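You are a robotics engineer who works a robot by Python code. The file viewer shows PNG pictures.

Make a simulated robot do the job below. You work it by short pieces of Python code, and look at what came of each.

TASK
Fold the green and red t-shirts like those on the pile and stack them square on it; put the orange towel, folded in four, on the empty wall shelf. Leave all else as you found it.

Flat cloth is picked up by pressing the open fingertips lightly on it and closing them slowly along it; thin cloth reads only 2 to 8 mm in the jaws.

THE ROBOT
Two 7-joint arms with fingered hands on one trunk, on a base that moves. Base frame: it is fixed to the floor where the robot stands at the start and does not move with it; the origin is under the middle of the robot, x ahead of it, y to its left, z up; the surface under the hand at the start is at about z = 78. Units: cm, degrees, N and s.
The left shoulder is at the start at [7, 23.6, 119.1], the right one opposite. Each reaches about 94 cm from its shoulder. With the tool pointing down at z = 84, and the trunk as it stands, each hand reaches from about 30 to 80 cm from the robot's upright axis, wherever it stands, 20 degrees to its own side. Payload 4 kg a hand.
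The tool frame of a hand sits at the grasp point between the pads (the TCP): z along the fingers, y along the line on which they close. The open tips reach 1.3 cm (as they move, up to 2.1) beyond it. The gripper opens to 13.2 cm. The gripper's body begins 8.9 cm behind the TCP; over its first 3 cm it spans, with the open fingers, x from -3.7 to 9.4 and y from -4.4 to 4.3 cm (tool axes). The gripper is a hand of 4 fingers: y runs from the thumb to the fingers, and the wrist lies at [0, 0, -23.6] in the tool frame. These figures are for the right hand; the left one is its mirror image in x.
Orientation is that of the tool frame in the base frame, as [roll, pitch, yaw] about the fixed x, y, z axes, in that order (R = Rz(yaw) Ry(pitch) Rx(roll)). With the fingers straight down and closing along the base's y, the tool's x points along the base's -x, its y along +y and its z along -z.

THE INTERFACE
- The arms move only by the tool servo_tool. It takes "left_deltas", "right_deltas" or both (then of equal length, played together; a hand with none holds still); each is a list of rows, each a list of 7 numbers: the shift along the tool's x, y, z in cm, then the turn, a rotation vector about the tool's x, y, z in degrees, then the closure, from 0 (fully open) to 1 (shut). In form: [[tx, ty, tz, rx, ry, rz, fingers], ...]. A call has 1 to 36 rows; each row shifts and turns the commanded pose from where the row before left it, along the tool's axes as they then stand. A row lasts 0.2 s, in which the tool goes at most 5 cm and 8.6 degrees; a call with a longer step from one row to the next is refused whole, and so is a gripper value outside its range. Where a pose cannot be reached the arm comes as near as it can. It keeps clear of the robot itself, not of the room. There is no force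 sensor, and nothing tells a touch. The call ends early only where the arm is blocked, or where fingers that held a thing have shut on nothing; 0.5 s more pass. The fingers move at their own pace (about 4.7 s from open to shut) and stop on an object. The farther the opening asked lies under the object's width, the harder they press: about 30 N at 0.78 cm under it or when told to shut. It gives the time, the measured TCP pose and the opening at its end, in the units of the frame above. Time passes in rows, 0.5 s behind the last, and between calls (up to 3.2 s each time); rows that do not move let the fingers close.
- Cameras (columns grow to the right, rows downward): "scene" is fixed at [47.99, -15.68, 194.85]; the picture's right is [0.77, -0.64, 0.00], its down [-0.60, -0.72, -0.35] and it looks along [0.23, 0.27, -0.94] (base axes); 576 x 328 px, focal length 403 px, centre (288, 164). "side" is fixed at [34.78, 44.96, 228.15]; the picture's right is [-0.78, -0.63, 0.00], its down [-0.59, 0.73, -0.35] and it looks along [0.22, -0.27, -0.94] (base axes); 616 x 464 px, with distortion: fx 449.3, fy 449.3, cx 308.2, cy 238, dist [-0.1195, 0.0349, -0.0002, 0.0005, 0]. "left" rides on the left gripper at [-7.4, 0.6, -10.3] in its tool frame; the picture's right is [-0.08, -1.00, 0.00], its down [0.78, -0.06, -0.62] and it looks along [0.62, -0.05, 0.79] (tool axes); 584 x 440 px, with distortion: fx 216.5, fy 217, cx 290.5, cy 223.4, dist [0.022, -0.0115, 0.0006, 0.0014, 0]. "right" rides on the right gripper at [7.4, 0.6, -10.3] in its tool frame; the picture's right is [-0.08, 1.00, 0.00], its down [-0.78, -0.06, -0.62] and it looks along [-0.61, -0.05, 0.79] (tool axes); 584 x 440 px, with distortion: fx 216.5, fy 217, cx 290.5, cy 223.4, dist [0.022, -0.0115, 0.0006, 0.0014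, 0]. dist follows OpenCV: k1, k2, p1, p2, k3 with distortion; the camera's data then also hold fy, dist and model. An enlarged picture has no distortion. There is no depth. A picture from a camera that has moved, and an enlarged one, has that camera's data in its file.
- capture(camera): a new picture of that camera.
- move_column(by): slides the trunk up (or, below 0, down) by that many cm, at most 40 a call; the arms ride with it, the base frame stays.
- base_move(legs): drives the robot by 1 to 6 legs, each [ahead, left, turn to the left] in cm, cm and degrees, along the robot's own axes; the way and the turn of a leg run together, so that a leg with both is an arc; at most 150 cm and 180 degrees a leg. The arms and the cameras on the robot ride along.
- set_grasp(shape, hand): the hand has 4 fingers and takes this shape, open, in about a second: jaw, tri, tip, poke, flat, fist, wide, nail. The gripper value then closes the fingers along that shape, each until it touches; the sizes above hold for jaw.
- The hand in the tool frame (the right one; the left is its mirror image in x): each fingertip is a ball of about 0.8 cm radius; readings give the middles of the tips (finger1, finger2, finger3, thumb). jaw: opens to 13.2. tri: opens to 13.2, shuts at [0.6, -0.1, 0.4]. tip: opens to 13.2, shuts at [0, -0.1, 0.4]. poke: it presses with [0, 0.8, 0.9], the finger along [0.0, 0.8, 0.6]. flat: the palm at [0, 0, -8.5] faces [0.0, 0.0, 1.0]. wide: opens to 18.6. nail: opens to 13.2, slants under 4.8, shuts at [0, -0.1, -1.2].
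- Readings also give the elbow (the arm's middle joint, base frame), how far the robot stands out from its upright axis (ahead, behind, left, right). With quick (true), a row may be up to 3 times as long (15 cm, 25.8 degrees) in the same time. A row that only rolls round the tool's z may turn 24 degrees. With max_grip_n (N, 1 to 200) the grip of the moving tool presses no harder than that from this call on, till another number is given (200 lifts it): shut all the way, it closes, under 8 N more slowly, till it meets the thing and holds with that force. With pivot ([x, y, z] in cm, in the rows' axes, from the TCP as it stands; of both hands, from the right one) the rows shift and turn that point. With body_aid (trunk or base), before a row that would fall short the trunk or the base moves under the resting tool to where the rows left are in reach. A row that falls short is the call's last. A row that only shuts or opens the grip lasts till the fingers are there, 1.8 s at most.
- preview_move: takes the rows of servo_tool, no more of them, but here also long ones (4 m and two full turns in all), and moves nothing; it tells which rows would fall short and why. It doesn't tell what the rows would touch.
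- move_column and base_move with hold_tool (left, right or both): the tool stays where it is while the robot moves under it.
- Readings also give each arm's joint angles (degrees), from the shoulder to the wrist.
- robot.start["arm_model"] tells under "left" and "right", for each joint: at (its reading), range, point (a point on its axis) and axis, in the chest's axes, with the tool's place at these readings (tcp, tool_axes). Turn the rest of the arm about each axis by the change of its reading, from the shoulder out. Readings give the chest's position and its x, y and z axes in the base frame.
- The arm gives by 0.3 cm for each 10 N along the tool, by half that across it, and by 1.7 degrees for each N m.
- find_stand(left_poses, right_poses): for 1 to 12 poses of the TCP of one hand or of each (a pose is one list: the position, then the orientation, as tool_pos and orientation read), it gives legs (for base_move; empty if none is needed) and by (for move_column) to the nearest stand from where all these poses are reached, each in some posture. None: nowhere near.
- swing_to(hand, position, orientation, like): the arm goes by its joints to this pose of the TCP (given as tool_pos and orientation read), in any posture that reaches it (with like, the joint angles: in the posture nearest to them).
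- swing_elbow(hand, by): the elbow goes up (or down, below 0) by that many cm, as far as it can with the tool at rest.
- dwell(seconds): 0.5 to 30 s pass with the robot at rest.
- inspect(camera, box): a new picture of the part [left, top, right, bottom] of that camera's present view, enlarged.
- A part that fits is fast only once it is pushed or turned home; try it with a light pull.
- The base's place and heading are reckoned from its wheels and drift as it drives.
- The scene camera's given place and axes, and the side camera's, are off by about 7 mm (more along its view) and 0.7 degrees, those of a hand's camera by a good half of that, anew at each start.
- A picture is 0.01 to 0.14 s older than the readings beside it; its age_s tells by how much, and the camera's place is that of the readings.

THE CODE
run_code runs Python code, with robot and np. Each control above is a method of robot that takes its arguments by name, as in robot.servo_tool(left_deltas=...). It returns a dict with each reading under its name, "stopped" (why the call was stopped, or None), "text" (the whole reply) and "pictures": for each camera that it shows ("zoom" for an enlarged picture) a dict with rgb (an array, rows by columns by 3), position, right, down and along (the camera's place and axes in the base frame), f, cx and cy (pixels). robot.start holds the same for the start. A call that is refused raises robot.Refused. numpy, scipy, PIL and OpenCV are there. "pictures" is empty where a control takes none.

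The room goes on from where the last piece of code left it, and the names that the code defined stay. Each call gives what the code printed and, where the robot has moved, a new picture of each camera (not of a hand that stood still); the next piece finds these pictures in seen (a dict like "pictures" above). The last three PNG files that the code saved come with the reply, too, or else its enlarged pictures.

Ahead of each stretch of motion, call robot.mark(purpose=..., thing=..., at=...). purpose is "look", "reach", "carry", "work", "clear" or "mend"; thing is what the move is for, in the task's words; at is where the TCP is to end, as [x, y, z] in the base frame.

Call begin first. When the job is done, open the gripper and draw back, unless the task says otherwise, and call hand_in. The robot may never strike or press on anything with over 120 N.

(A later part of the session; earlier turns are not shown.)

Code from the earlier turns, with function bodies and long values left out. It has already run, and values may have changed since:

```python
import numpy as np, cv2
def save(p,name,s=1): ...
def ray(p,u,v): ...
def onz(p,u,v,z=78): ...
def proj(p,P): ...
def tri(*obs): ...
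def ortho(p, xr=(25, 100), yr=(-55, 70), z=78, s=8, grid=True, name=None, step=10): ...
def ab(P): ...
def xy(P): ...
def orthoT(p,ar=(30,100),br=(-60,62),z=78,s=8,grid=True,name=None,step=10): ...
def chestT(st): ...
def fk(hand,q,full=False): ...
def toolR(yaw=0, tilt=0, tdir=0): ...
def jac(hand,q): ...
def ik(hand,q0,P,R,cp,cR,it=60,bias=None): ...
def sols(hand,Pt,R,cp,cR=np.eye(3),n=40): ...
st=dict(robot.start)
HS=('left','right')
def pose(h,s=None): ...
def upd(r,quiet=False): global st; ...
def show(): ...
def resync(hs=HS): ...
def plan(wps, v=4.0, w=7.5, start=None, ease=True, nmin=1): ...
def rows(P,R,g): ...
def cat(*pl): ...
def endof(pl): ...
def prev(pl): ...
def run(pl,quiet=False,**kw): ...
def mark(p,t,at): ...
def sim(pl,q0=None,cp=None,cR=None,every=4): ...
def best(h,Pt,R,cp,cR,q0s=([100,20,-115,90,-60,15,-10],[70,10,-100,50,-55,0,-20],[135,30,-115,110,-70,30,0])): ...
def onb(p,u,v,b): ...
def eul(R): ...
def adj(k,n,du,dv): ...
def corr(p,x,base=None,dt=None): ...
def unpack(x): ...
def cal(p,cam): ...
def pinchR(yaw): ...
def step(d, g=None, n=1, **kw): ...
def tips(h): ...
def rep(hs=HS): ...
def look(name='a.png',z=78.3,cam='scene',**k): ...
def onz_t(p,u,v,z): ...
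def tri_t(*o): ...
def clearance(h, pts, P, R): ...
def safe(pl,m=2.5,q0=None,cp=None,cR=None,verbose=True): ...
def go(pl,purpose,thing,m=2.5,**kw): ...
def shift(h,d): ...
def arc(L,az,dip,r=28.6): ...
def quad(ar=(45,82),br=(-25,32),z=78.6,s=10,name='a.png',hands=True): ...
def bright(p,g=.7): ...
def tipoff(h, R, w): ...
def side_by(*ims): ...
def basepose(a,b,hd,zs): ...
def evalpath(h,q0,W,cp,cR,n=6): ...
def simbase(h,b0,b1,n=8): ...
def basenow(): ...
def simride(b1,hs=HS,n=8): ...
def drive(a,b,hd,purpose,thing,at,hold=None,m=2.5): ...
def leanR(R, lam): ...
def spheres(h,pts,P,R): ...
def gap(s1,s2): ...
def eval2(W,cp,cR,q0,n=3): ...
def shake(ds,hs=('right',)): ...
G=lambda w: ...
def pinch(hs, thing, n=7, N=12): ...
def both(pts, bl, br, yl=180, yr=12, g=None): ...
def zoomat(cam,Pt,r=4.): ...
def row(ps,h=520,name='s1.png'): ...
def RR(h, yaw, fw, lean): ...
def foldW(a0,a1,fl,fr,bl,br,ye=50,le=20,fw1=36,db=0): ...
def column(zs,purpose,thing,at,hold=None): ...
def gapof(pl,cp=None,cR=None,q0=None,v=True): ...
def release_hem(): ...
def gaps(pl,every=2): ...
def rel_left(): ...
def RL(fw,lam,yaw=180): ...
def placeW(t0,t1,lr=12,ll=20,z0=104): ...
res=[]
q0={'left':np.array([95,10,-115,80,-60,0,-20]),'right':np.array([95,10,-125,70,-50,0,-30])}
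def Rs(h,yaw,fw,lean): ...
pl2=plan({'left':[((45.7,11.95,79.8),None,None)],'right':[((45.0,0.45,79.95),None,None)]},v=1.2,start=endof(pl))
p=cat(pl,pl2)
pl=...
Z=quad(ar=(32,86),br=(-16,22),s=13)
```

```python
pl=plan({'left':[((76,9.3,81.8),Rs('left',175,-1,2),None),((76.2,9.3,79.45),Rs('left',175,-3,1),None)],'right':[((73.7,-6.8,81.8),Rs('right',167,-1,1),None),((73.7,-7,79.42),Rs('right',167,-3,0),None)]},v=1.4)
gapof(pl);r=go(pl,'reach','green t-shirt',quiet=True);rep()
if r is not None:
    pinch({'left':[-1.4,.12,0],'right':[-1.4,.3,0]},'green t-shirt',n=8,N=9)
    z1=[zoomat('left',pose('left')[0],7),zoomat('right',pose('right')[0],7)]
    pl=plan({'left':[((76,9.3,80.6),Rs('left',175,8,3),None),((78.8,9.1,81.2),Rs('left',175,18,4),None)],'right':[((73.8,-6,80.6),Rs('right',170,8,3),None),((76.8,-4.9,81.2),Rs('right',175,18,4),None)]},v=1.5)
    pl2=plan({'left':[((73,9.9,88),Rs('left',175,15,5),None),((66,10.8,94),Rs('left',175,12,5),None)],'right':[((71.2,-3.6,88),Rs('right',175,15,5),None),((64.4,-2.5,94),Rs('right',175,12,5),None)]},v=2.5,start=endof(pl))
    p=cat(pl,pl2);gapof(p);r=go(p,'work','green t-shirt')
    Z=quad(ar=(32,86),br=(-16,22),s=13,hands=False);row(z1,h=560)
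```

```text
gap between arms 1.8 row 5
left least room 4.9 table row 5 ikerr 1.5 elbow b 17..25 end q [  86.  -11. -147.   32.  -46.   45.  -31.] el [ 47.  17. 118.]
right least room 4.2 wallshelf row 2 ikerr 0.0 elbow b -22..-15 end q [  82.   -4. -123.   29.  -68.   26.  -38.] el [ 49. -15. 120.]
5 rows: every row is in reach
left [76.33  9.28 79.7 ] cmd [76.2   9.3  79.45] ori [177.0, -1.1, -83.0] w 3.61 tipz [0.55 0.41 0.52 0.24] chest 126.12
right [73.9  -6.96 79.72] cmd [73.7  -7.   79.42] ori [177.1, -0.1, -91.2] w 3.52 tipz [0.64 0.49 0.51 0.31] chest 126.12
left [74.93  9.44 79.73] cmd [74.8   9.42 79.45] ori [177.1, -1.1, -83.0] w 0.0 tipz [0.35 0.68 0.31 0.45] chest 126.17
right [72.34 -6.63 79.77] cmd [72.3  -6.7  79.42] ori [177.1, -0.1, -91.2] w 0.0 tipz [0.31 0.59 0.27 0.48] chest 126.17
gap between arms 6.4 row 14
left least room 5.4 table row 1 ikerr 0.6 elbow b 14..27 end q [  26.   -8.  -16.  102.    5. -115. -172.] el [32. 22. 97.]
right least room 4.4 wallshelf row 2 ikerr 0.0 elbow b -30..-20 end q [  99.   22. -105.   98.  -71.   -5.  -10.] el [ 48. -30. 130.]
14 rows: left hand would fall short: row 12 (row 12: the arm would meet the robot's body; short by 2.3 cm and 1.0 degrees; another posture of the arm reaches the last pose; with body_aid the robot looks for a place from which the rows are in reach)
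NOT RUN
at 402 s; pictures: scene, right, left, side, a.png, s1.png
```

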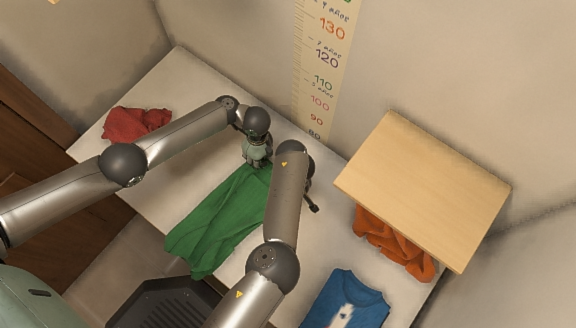

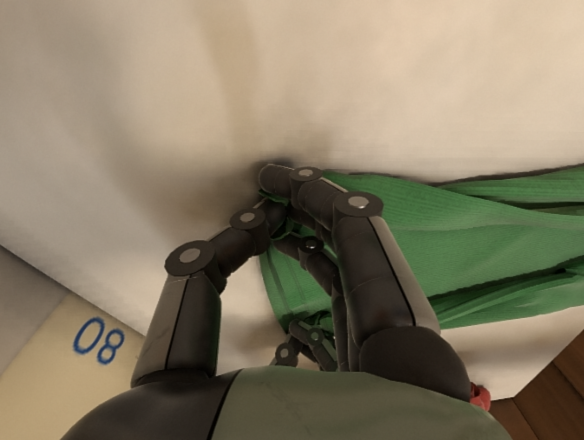

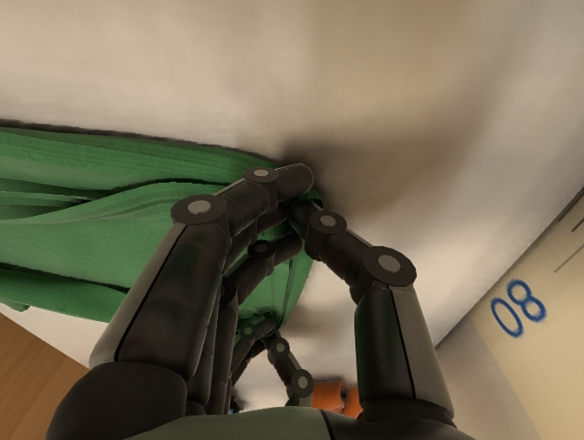

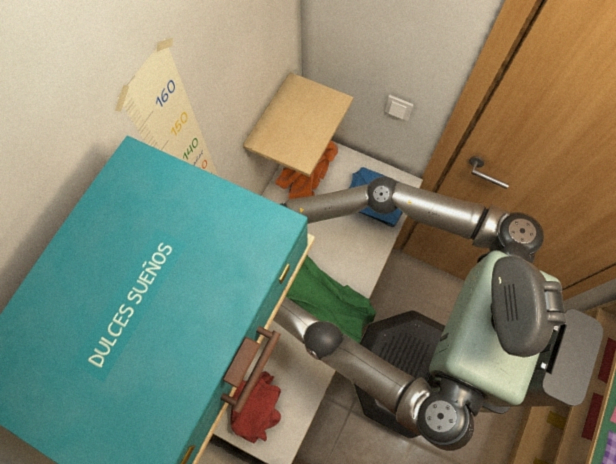

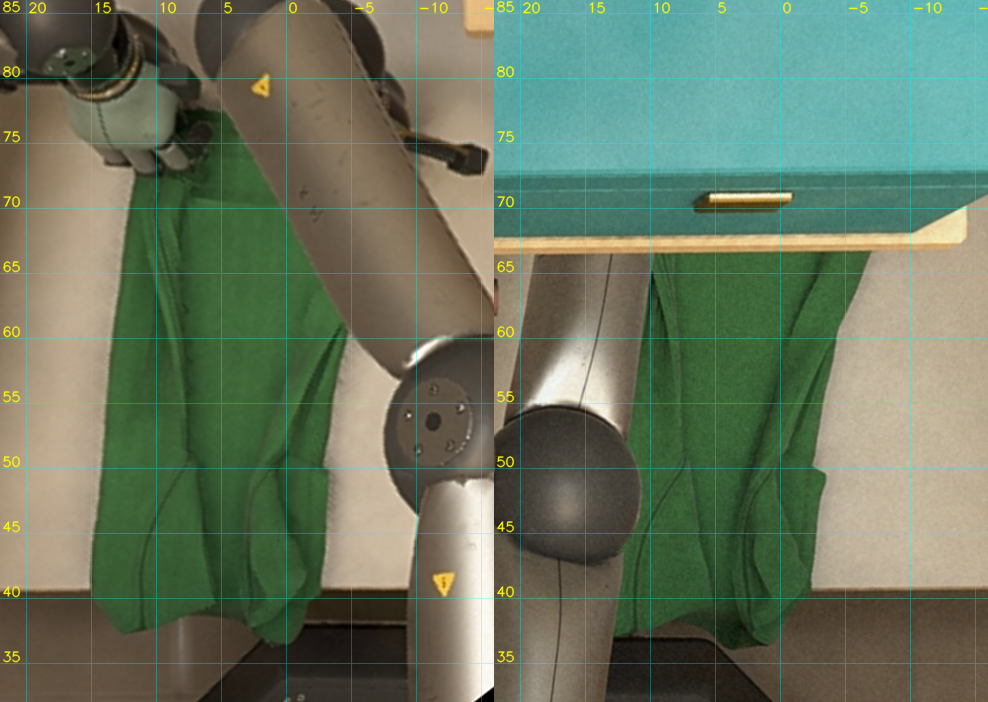

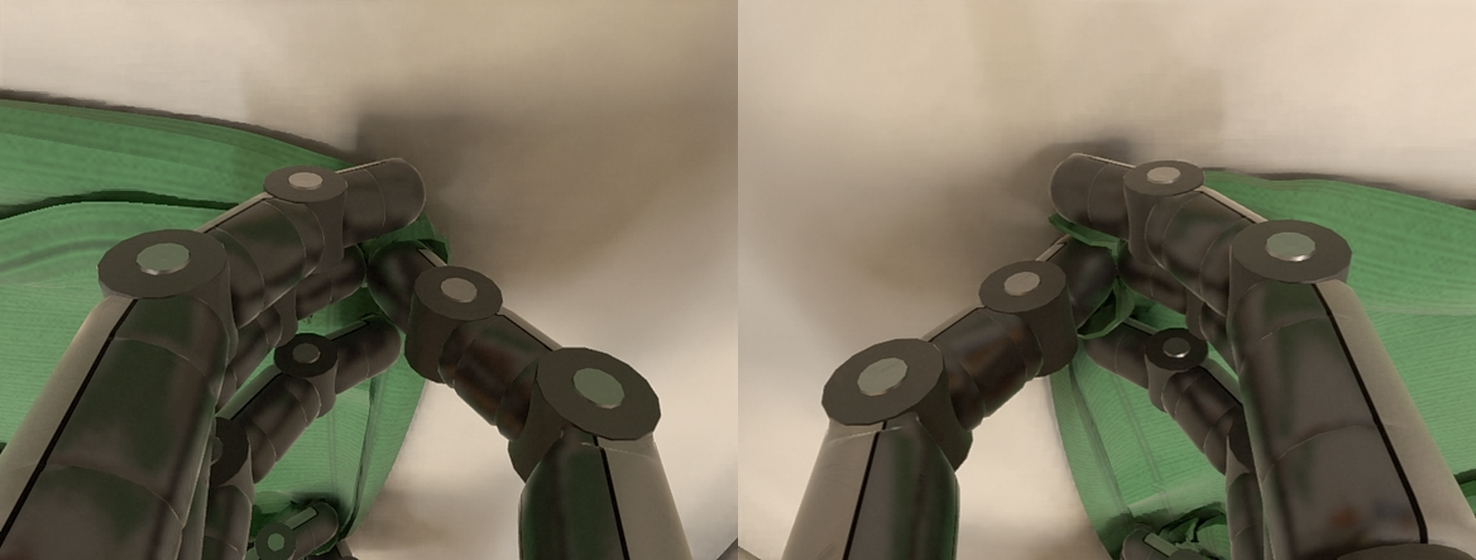

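```python
show()
pl2=plan({'left':[((74.5,9.7,86.5),Rs('left',175,18,6),None)],'right':[((72.7,-3.9,86.5),Rs('right',175,18,5),None)]},v=2.5,start=endof(pl))
p=cat(pl,pl2);gapof(p);r=go(p,'work','green t-shirt')
Z=quad(ar=(32,86),br=(-16,22),s=13,hands=False);row([zoomat('left',pose('left')[0],7),zoomat('right',pose('right')[0],7)],h=560)
```

```text
left P [74.93  9.44 79.73] cmd [74.8   9.42 79.45] z [-0.05 -0.01 -1.  ] y [-0.99  0.09  0.05] w 0.0 q [  62.   -8.  -14.   18.  -56.  -78. -116.] el [ 46.  22. 113.]
right P [72.34 -6.63 79.77] cmd [72.3  -6.7  79.42] z [-0.05  0.01 -1.  ] y [-0.97  0.23  0.05] w 0.0 q [  84.    2. -117.   41.  -68.   18.  -34.] el [ 49. -18. 121.]
t 401.4 chest [7.04, 5.53, 126.17] base [6.79, 5.7, 11.6] out [74.0, 29.0, 30.0, 31.0]
gap between arms 6.7 row 5
left least room 5.4 table row 1 ikerr 0.0 elbow b 23..27 end q [ 41.  -7.  -1.  66. -83. -88. -96.] el [ 40.  23. 102.]
right least room 4.4 wallshelf row 2 ikerr 0.0 elbow b -28..-20 end q [  92.   18. -111.   81.  -58.  -10.  -23.] el [ 49. -28. 126.]
9 rows: every row is in reach
left P [74.5   9.72 86.74] cmd [74.5  9.7 86.5] z [ 0.3  -0.13 -0.95] y [-0.95  0.07 -0.31] w 0.0 q [ 41.  -9.   2.  67. -85. -91. -97.] el [ 39.  22. 102.]
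right P [72.68 -3.97 86.69] cmd [72.7 -3.9 86.5] z [ 0.32  0.06 -0.95] y [-0.95  0.09 -0.31] w 0.0 q [  93.   19. -112.   82.  -58.  -10.  -22.] el [ 48. -28. 126.]
t 404.5 chest [7.07, 5.48, 126.14] base [6.79, 5.7, 11.6] out [71.0, 29.0, 30.0, 40.0]
at 405 s; pictures: scene, right, left, side, a.png, s1.png
```

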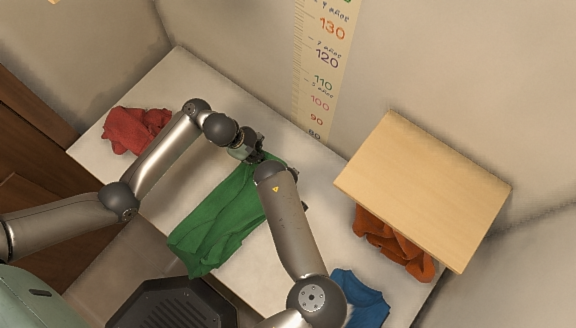

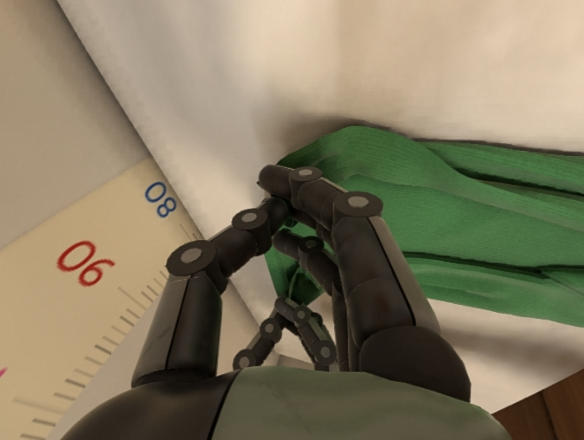

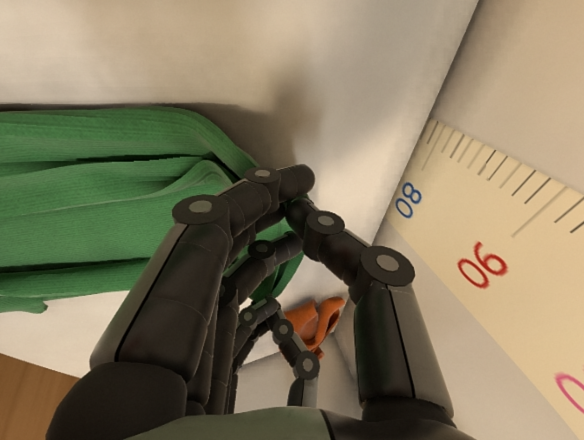

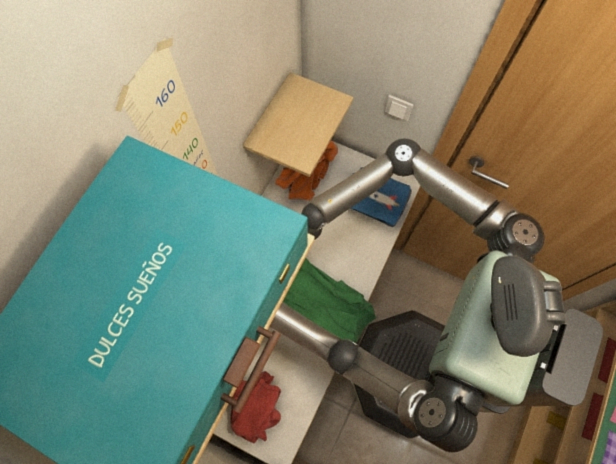

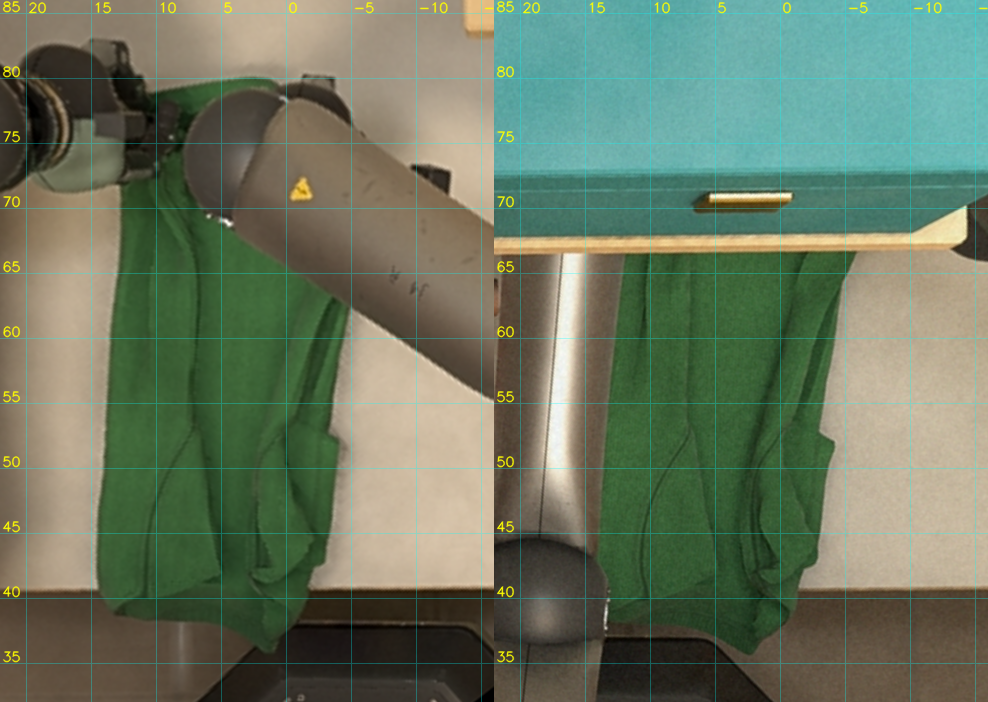

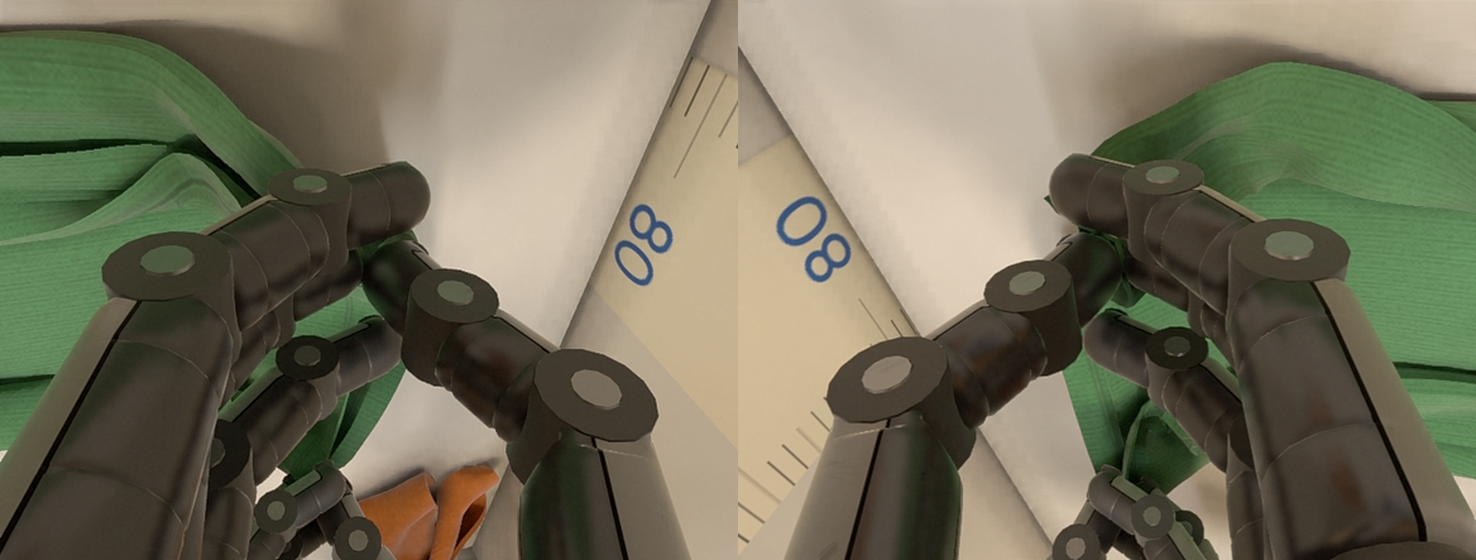

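```python
mark('work','green t-shirt',pose('left')[0]);upd(robot.swing_elbow(hand='left',by=24),True);resync(['left']);show()
pl=plan({'left':[((74,10,91.5),Rs('left',175,20,6),None),((67,10.8,95),Rs('left',175,15,5),None)],'right':[((72.4,-3.4,91.5),Rs('right',175,20,5),None),((65.4,-2.4,95),Rs('right',175,15,5),None)]},v=2.5)
gapof(pl);r=go(pl,'work','green t-shirt',quiet=True)
if r is not None:
    drive(-8,5.6,0,'work','green t-shirt',(51,12.2,95));show()
    Z=quad(ar=(32,76),br=(-16,26),s=14,hands=False)
```

```text
left P [74.48  9.67 86.71] cmd [74.48  9.67 86.71] z [ 0.3  -0.13 -0.95] y [-0.95  0.07 -0.31] w 0.0 q [ 41.  -9.   2.  67. -85. -91. -97.] el [ 39.  22. 102.]
right P [72.68 -3.97 86.69] cmd [72.7 -3.9 86.5] z [ 0.32  0.06 -0.95] y [-0.95  0.09 -0.31] w 0.0 q [  93.   19. -112.   82.  -58.  -10.  -22.] el [ 48. -28. 126.]
t 405.1 chest [7.07, 5.48, 126.14] base [6.79, 5.7, 11.6] out [71.0, 29.0, 30.0, 40.0]
gap between arms 6.3 row 7
left least room 13.0 table row 1 ikerr 0.0 elbow b 14..21 end q [  26.  -14.   -6.  102.  -16. -115. -161.] el [32. 18. 97.]
right least room 7.7 wallshelf row 1 ikerr 0.0 elbow b -30..-28 end q [ 100.   22. -106.   99.  -70.   -6.   -9.] el [ 48. -30. 131.]
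7 rows: every row is in reach
left riding: room 15.4 table tcp [51.2 12.5 95.4]
right riding: room 12.3 wallshelf tcp [49.6 -0.7 95.6]
base [ -8.53   5.43   0.2  126.15]
left P [50.89 12.5  94.95] cmd [50.89 12.5  94.95] z [ 0.25 -0.1  -0.96] y [-0.96  0.07 -0.26] w 0.0 q [  26.   -8.  -15.  103.    2. -115. -170.] el [16. 23. 97.]
right P [49.38 -0.77 95.14] cmd [49.38 -0.77 95.14] z [ 0.27  0.06 -0.96] y [-0.96  0.09 -0.26] w 0.0 q [ 100.   23. -105.  100.  -70.   -7.   -8.] el [ 31. -29. 131.]
t 412.1 chest [-8.99, 3.5, 126.15] base [-9.47, 3.55, 12.1] out [64.0, 29.0, 30.0, 41.0]
at 412 s; pictures: scene, right, left, side, a.png
```

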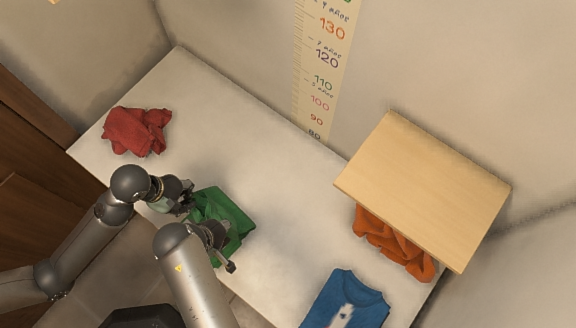

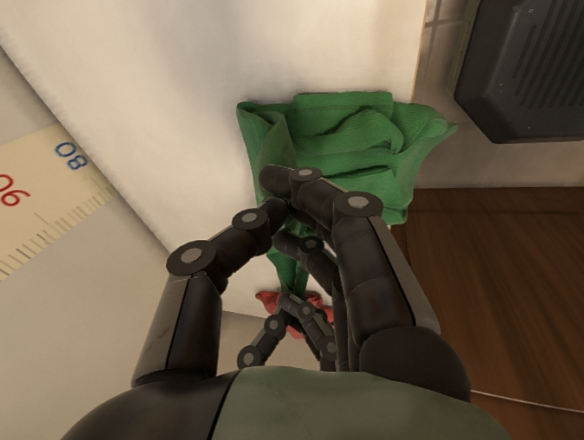

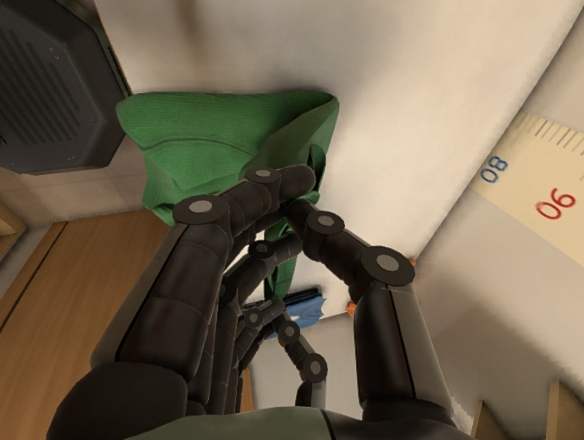

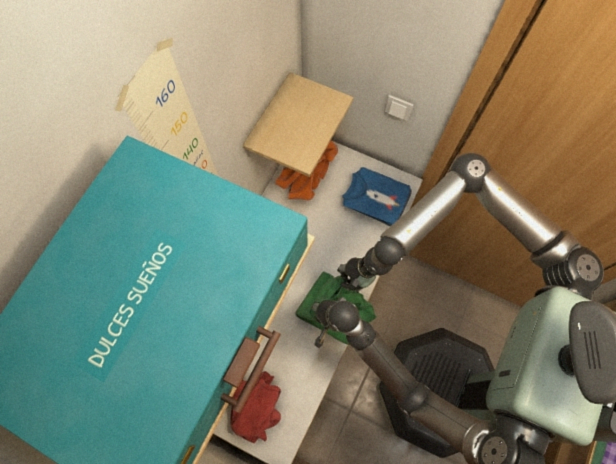

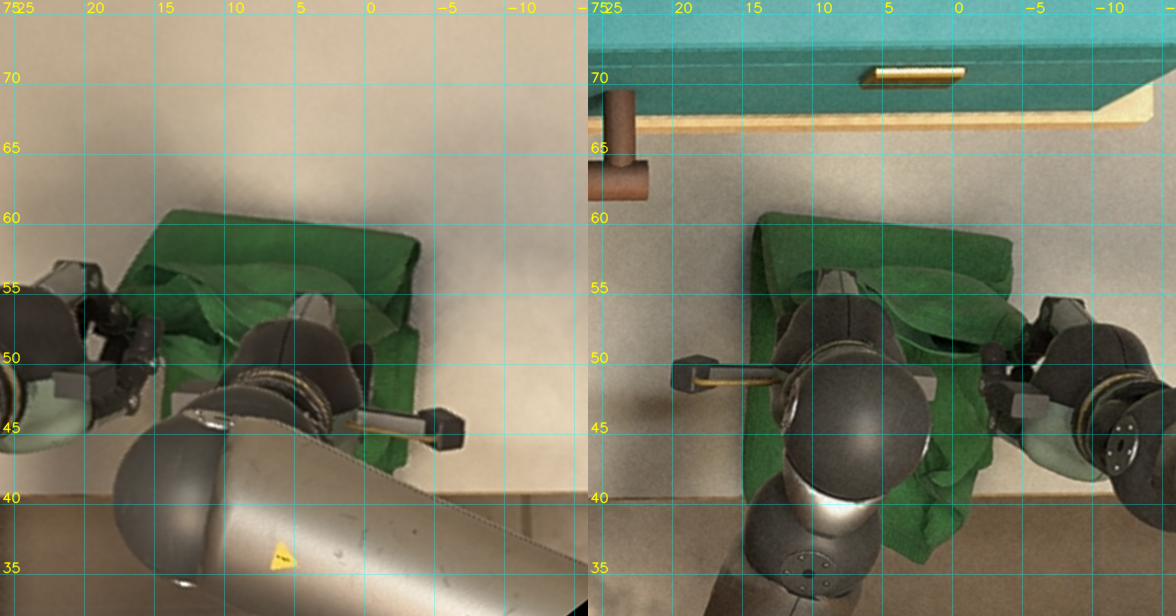

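```python
pl=plan({'left':[((44,13.1,89),Rs('left',175,30,5),None),((39,13.4,82),Rs('left',175,45,5),None)],'right':[((42.7,0,89),Rs('right',175,30,5),None),((37.8,0.4,82),Rs('right',175,45,5),None)]},v=2.2)
gapof(pl);r=go(pl,'work','green t-shirt')
Z=quad(ar=(30,66),br=(-10,24),s=18);row([Z['left'],Z['right']],h=700)
```

```text
gap between arms 4.0 row 10
left least room 4.0 knob2 row 9 ikerr 0.0 elbow b 23..48 end q [  17.   39.  -72.  124.   36.  -67. -142.] el [ 8. 48. 99.]
right least room 8.4 table row 10 ikerr 0.0 elbow b -29..-15 end q [  87.   -3. -132.  116.  -84.  -60.   50.] el [ 33. -15. 122.]
10 rows: every row is in reach
left P [39.04 13.37 82.07] cmd [39.  13.4 82. ] z [ 0.69 -0.14 -0.7 ] y [-0.71  0.03 -0.7 ] w 0.0 q [  24.   41.  -79.  124.   35.  -68. -135.] el [ 10.  49. 101.]
right P [37.79  0.49 82.02] cmd [37.8  0.4 82. ] z [ 0.71  0.01 -0.7 ] y [-0.7   0.09 -0.71] w 0.0 q [  89.   -5. -134.  117.  -83.  -58.   52.] el [ 33. -13. 123.]
t 415.3 chest [-9.12, 3.61, 126.14] base [-9.47, 3.55, 12.1] out [50.0, 29.0, 51.0, 30.0]
at 416 s; pictures: scene, right, left, side, a.png, s1.png
```

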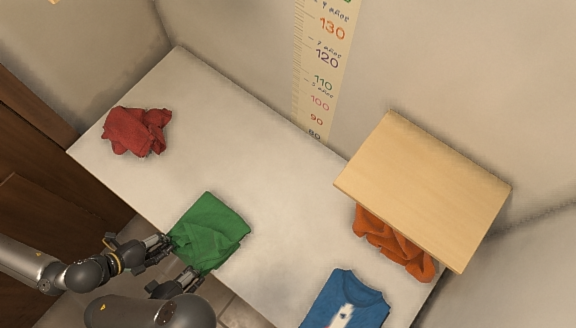

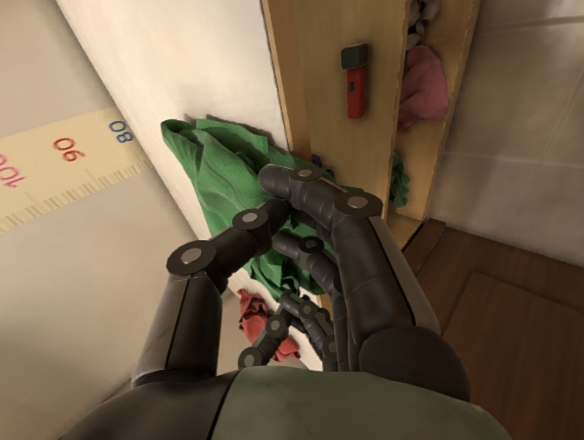

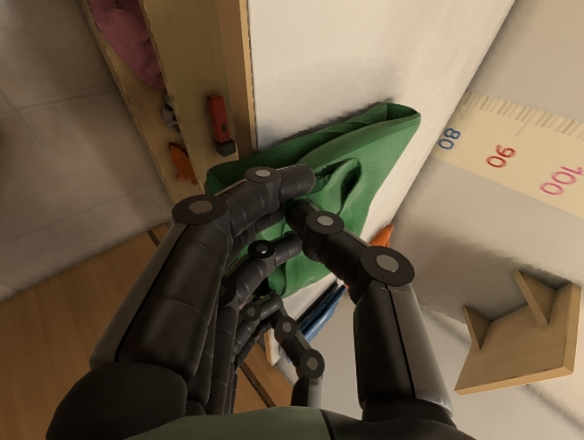

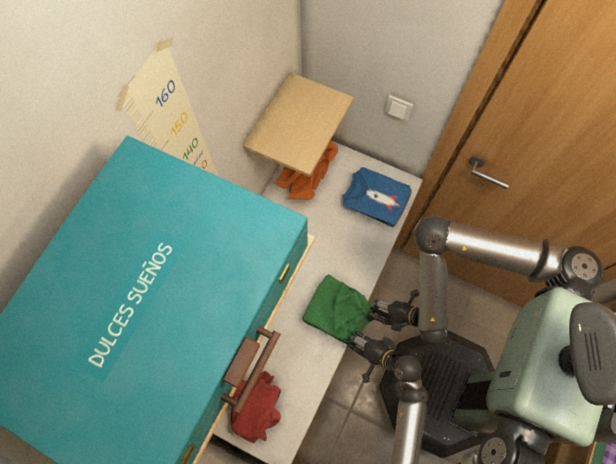

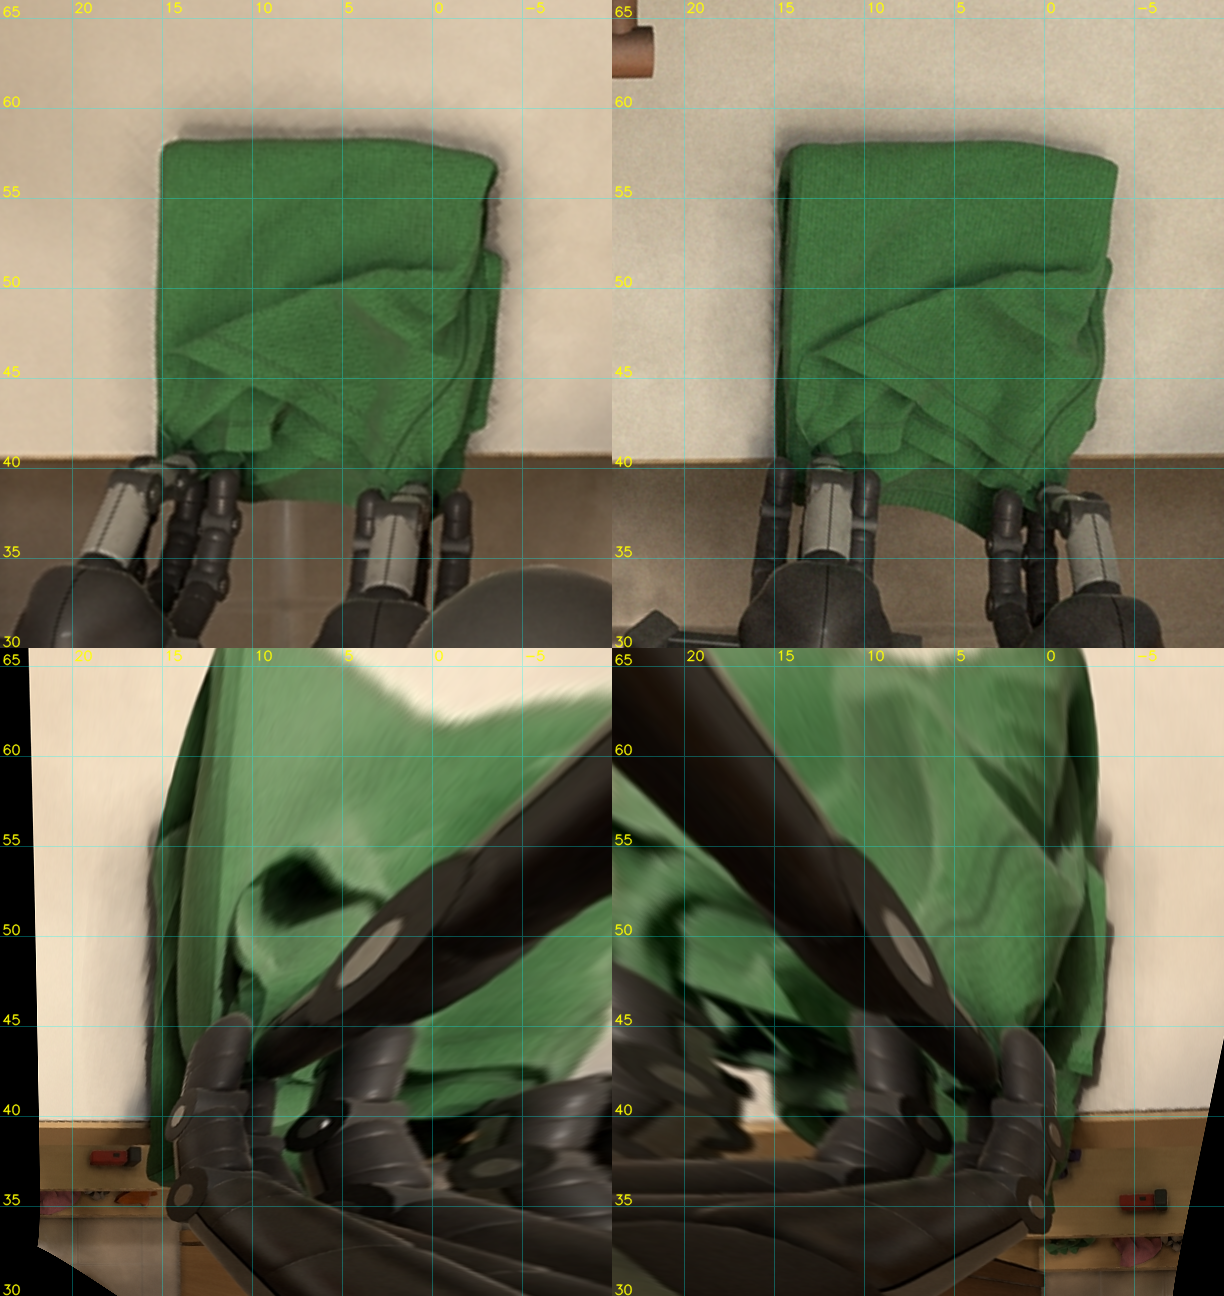

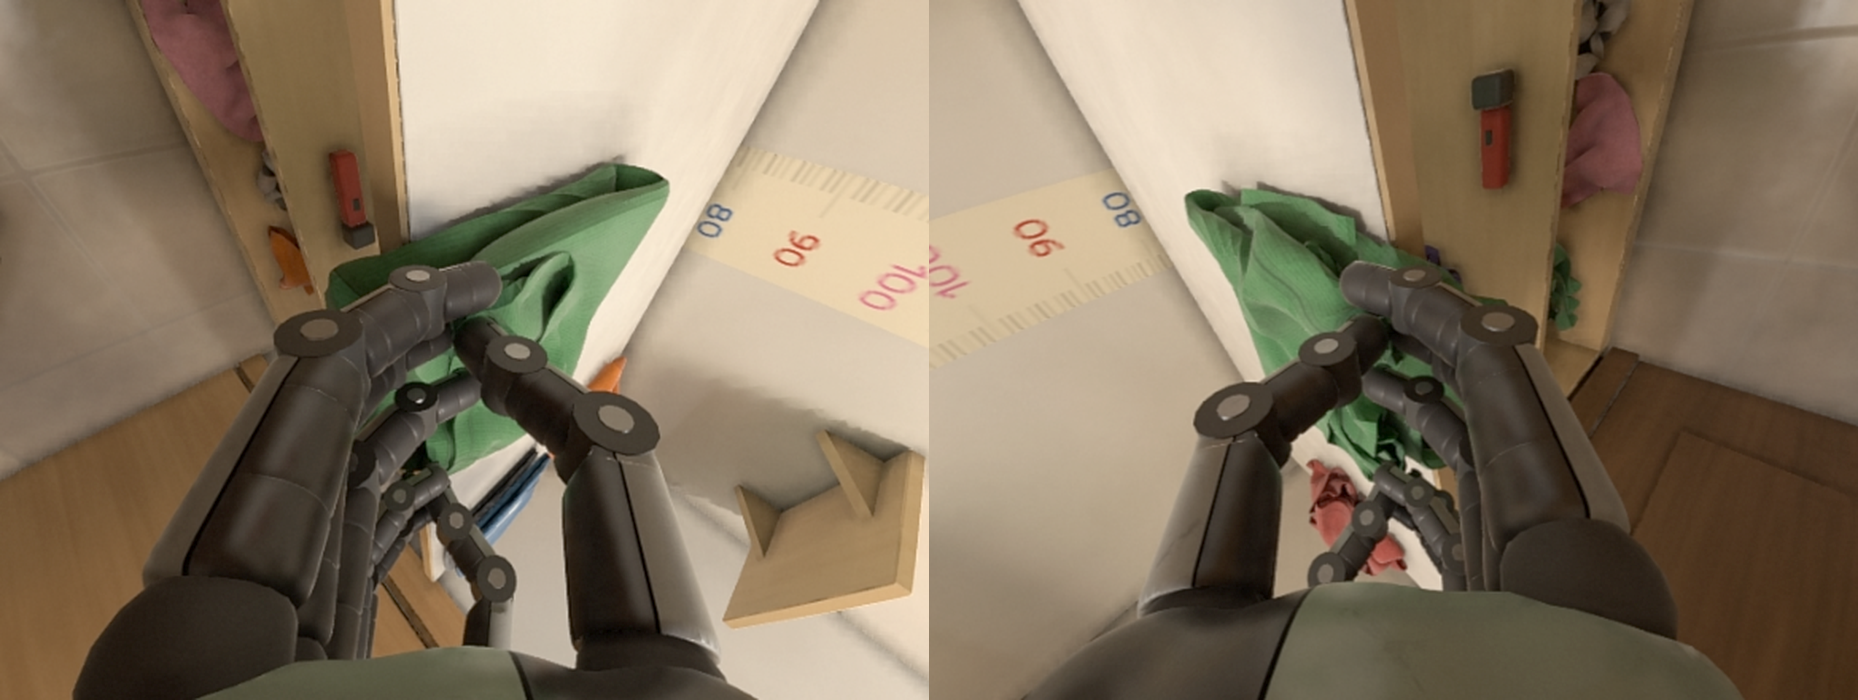

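```python
za=zoomat('scene',(46,6,80),12);zb=zoomat('side',(46,6,80),12);row([za],h=800);row([zb],h=900,name='s2.png')
```

```text
at 416 s; pictures: s1.png, s2.png
```

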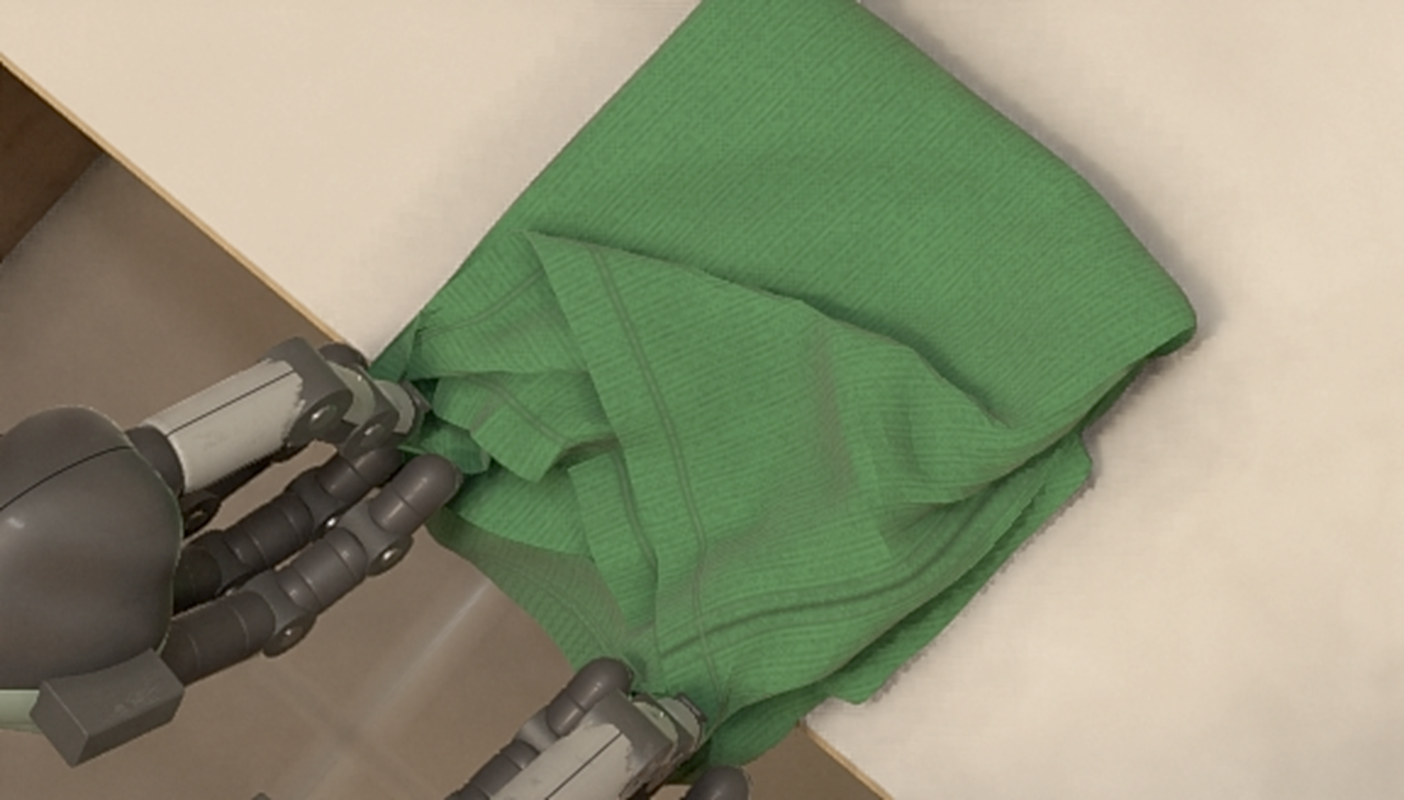

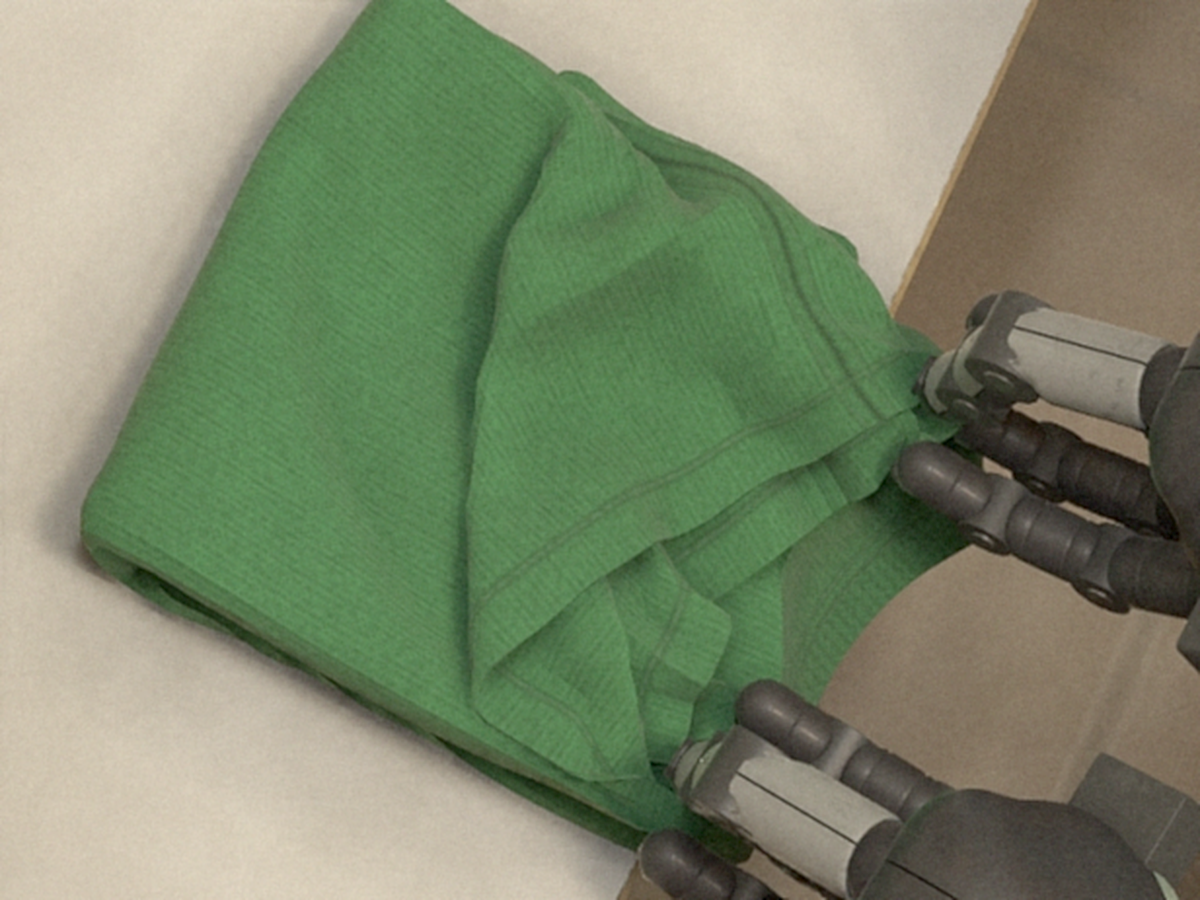

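```python
pl=plan({'left':[((36.8,13.6,80.2),Rs('left',175,48,5),None)],'right':[((36.0,0.6,80.2),Rs('right',175,48,5),None)]},v=1.2)
pl2=plan({'left':[((36.3,13.6,80.4),None,G(2.4))],'right':[((35.5,0.6,80.4),None,G(2.4))]},nmin=5,ease=False,start=endof(pl))
pl3=plan({'left':[((34,13.8,81.5),None,G(4))],'right':[((33.2,0.8,81.5),None,G(4))]},nmin=3,ease=False,start=endof(pl2))
p=cat(pl,pl2,pl3);gapof(p);r=go(p,'work','green t-shirt',m=2)
cp,cR=basepose(-17,5.5,0,126)
for t in (60,70,80):
    W={h:[((26,b,81.5),Rs(h,175,48,5)),((34,b,78),Rs(h,175,t,5)),((40,b,77),Rs(h,175,t,5)),((42,b,92),Rs(h,175,50,5)),((46,b,104),Rs(h,175,25,5))] for h,b in (('left',13.4),('right',0.6))}
    print(t,eval2(W,cp,cR,{h:st[h+'_joint angles'] for h in HS}))
Z=quad(ar=(30,66),br=(-10,24),s=18,hands=False);row([cal(robot.capture(camera=h)['pictures'][h],h) for h in HS],h=700)
```

```text
gap between arms 2.7 row 9
left least room 5.9 knob2 row 1 ikerr 0.0 elbow b 48..49 end q [  25.   38.  -96.  126.   72.  -62. -160.] el [ 10.  48. 100.]
right least room 8.3 table row 1 ikerr 1.0 elbow b -13..-3 end q [  91.  -23. -147.  120.  -84.  -54.   77.] el [ 30.  -3. 124.]
12 rows: right hand would fall short: row 10, 12 (row 10: joint 2, 3, 5 at its end (1 is at the shoulder); short by 0.7 cm and 0.0 degrees; another posture of the arm reaches the last pose; with body_aid the robot looks for a place from which the rows are in reach)
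NOT RUN
60 ((np.float64(2.7668396427967386), 'knob2'), np.float64(2.365303980513194), np.float64(0.8159279708428375), {'left': array([  34.2 ,   -9.3 ,  -12.08,  105.16,   -0.13, -115.  , -169.85]), 'right': array([ 123.94,   12.41, -126.2 ,   98.66,  -52.33,    3.84,    0.34])})
70 ((np.float64(3.0567155195626183), 'knob2'), np.float64(5.6760080900279775), np.float64(0.6751967502598362), {'left': array([  34.2 ,   -9.3 ,  -12.08,  105.16,   -0.13, -115.  , -169.85]), 'right': array([ 124.6 ,   11.96, -127.19,   98.8 ,  -51.33,    4.28,    0.84])})
80 ((np.float64(3.364715706792075), 'knob2'), np.float64(8.394542797925451), np.float64(2.44704473919157), {'left': array([  34.2 ,   -9.3 ,  -12.08,  105.16,   -0.13, -115.  , -169.85]), 'right': array([ 118.32,   15.69, -117.93,   97.47,  -60.18,    0.01,   -3.5 ])})
at 416 s; pictures: scene, side, a.png, s1.png
```

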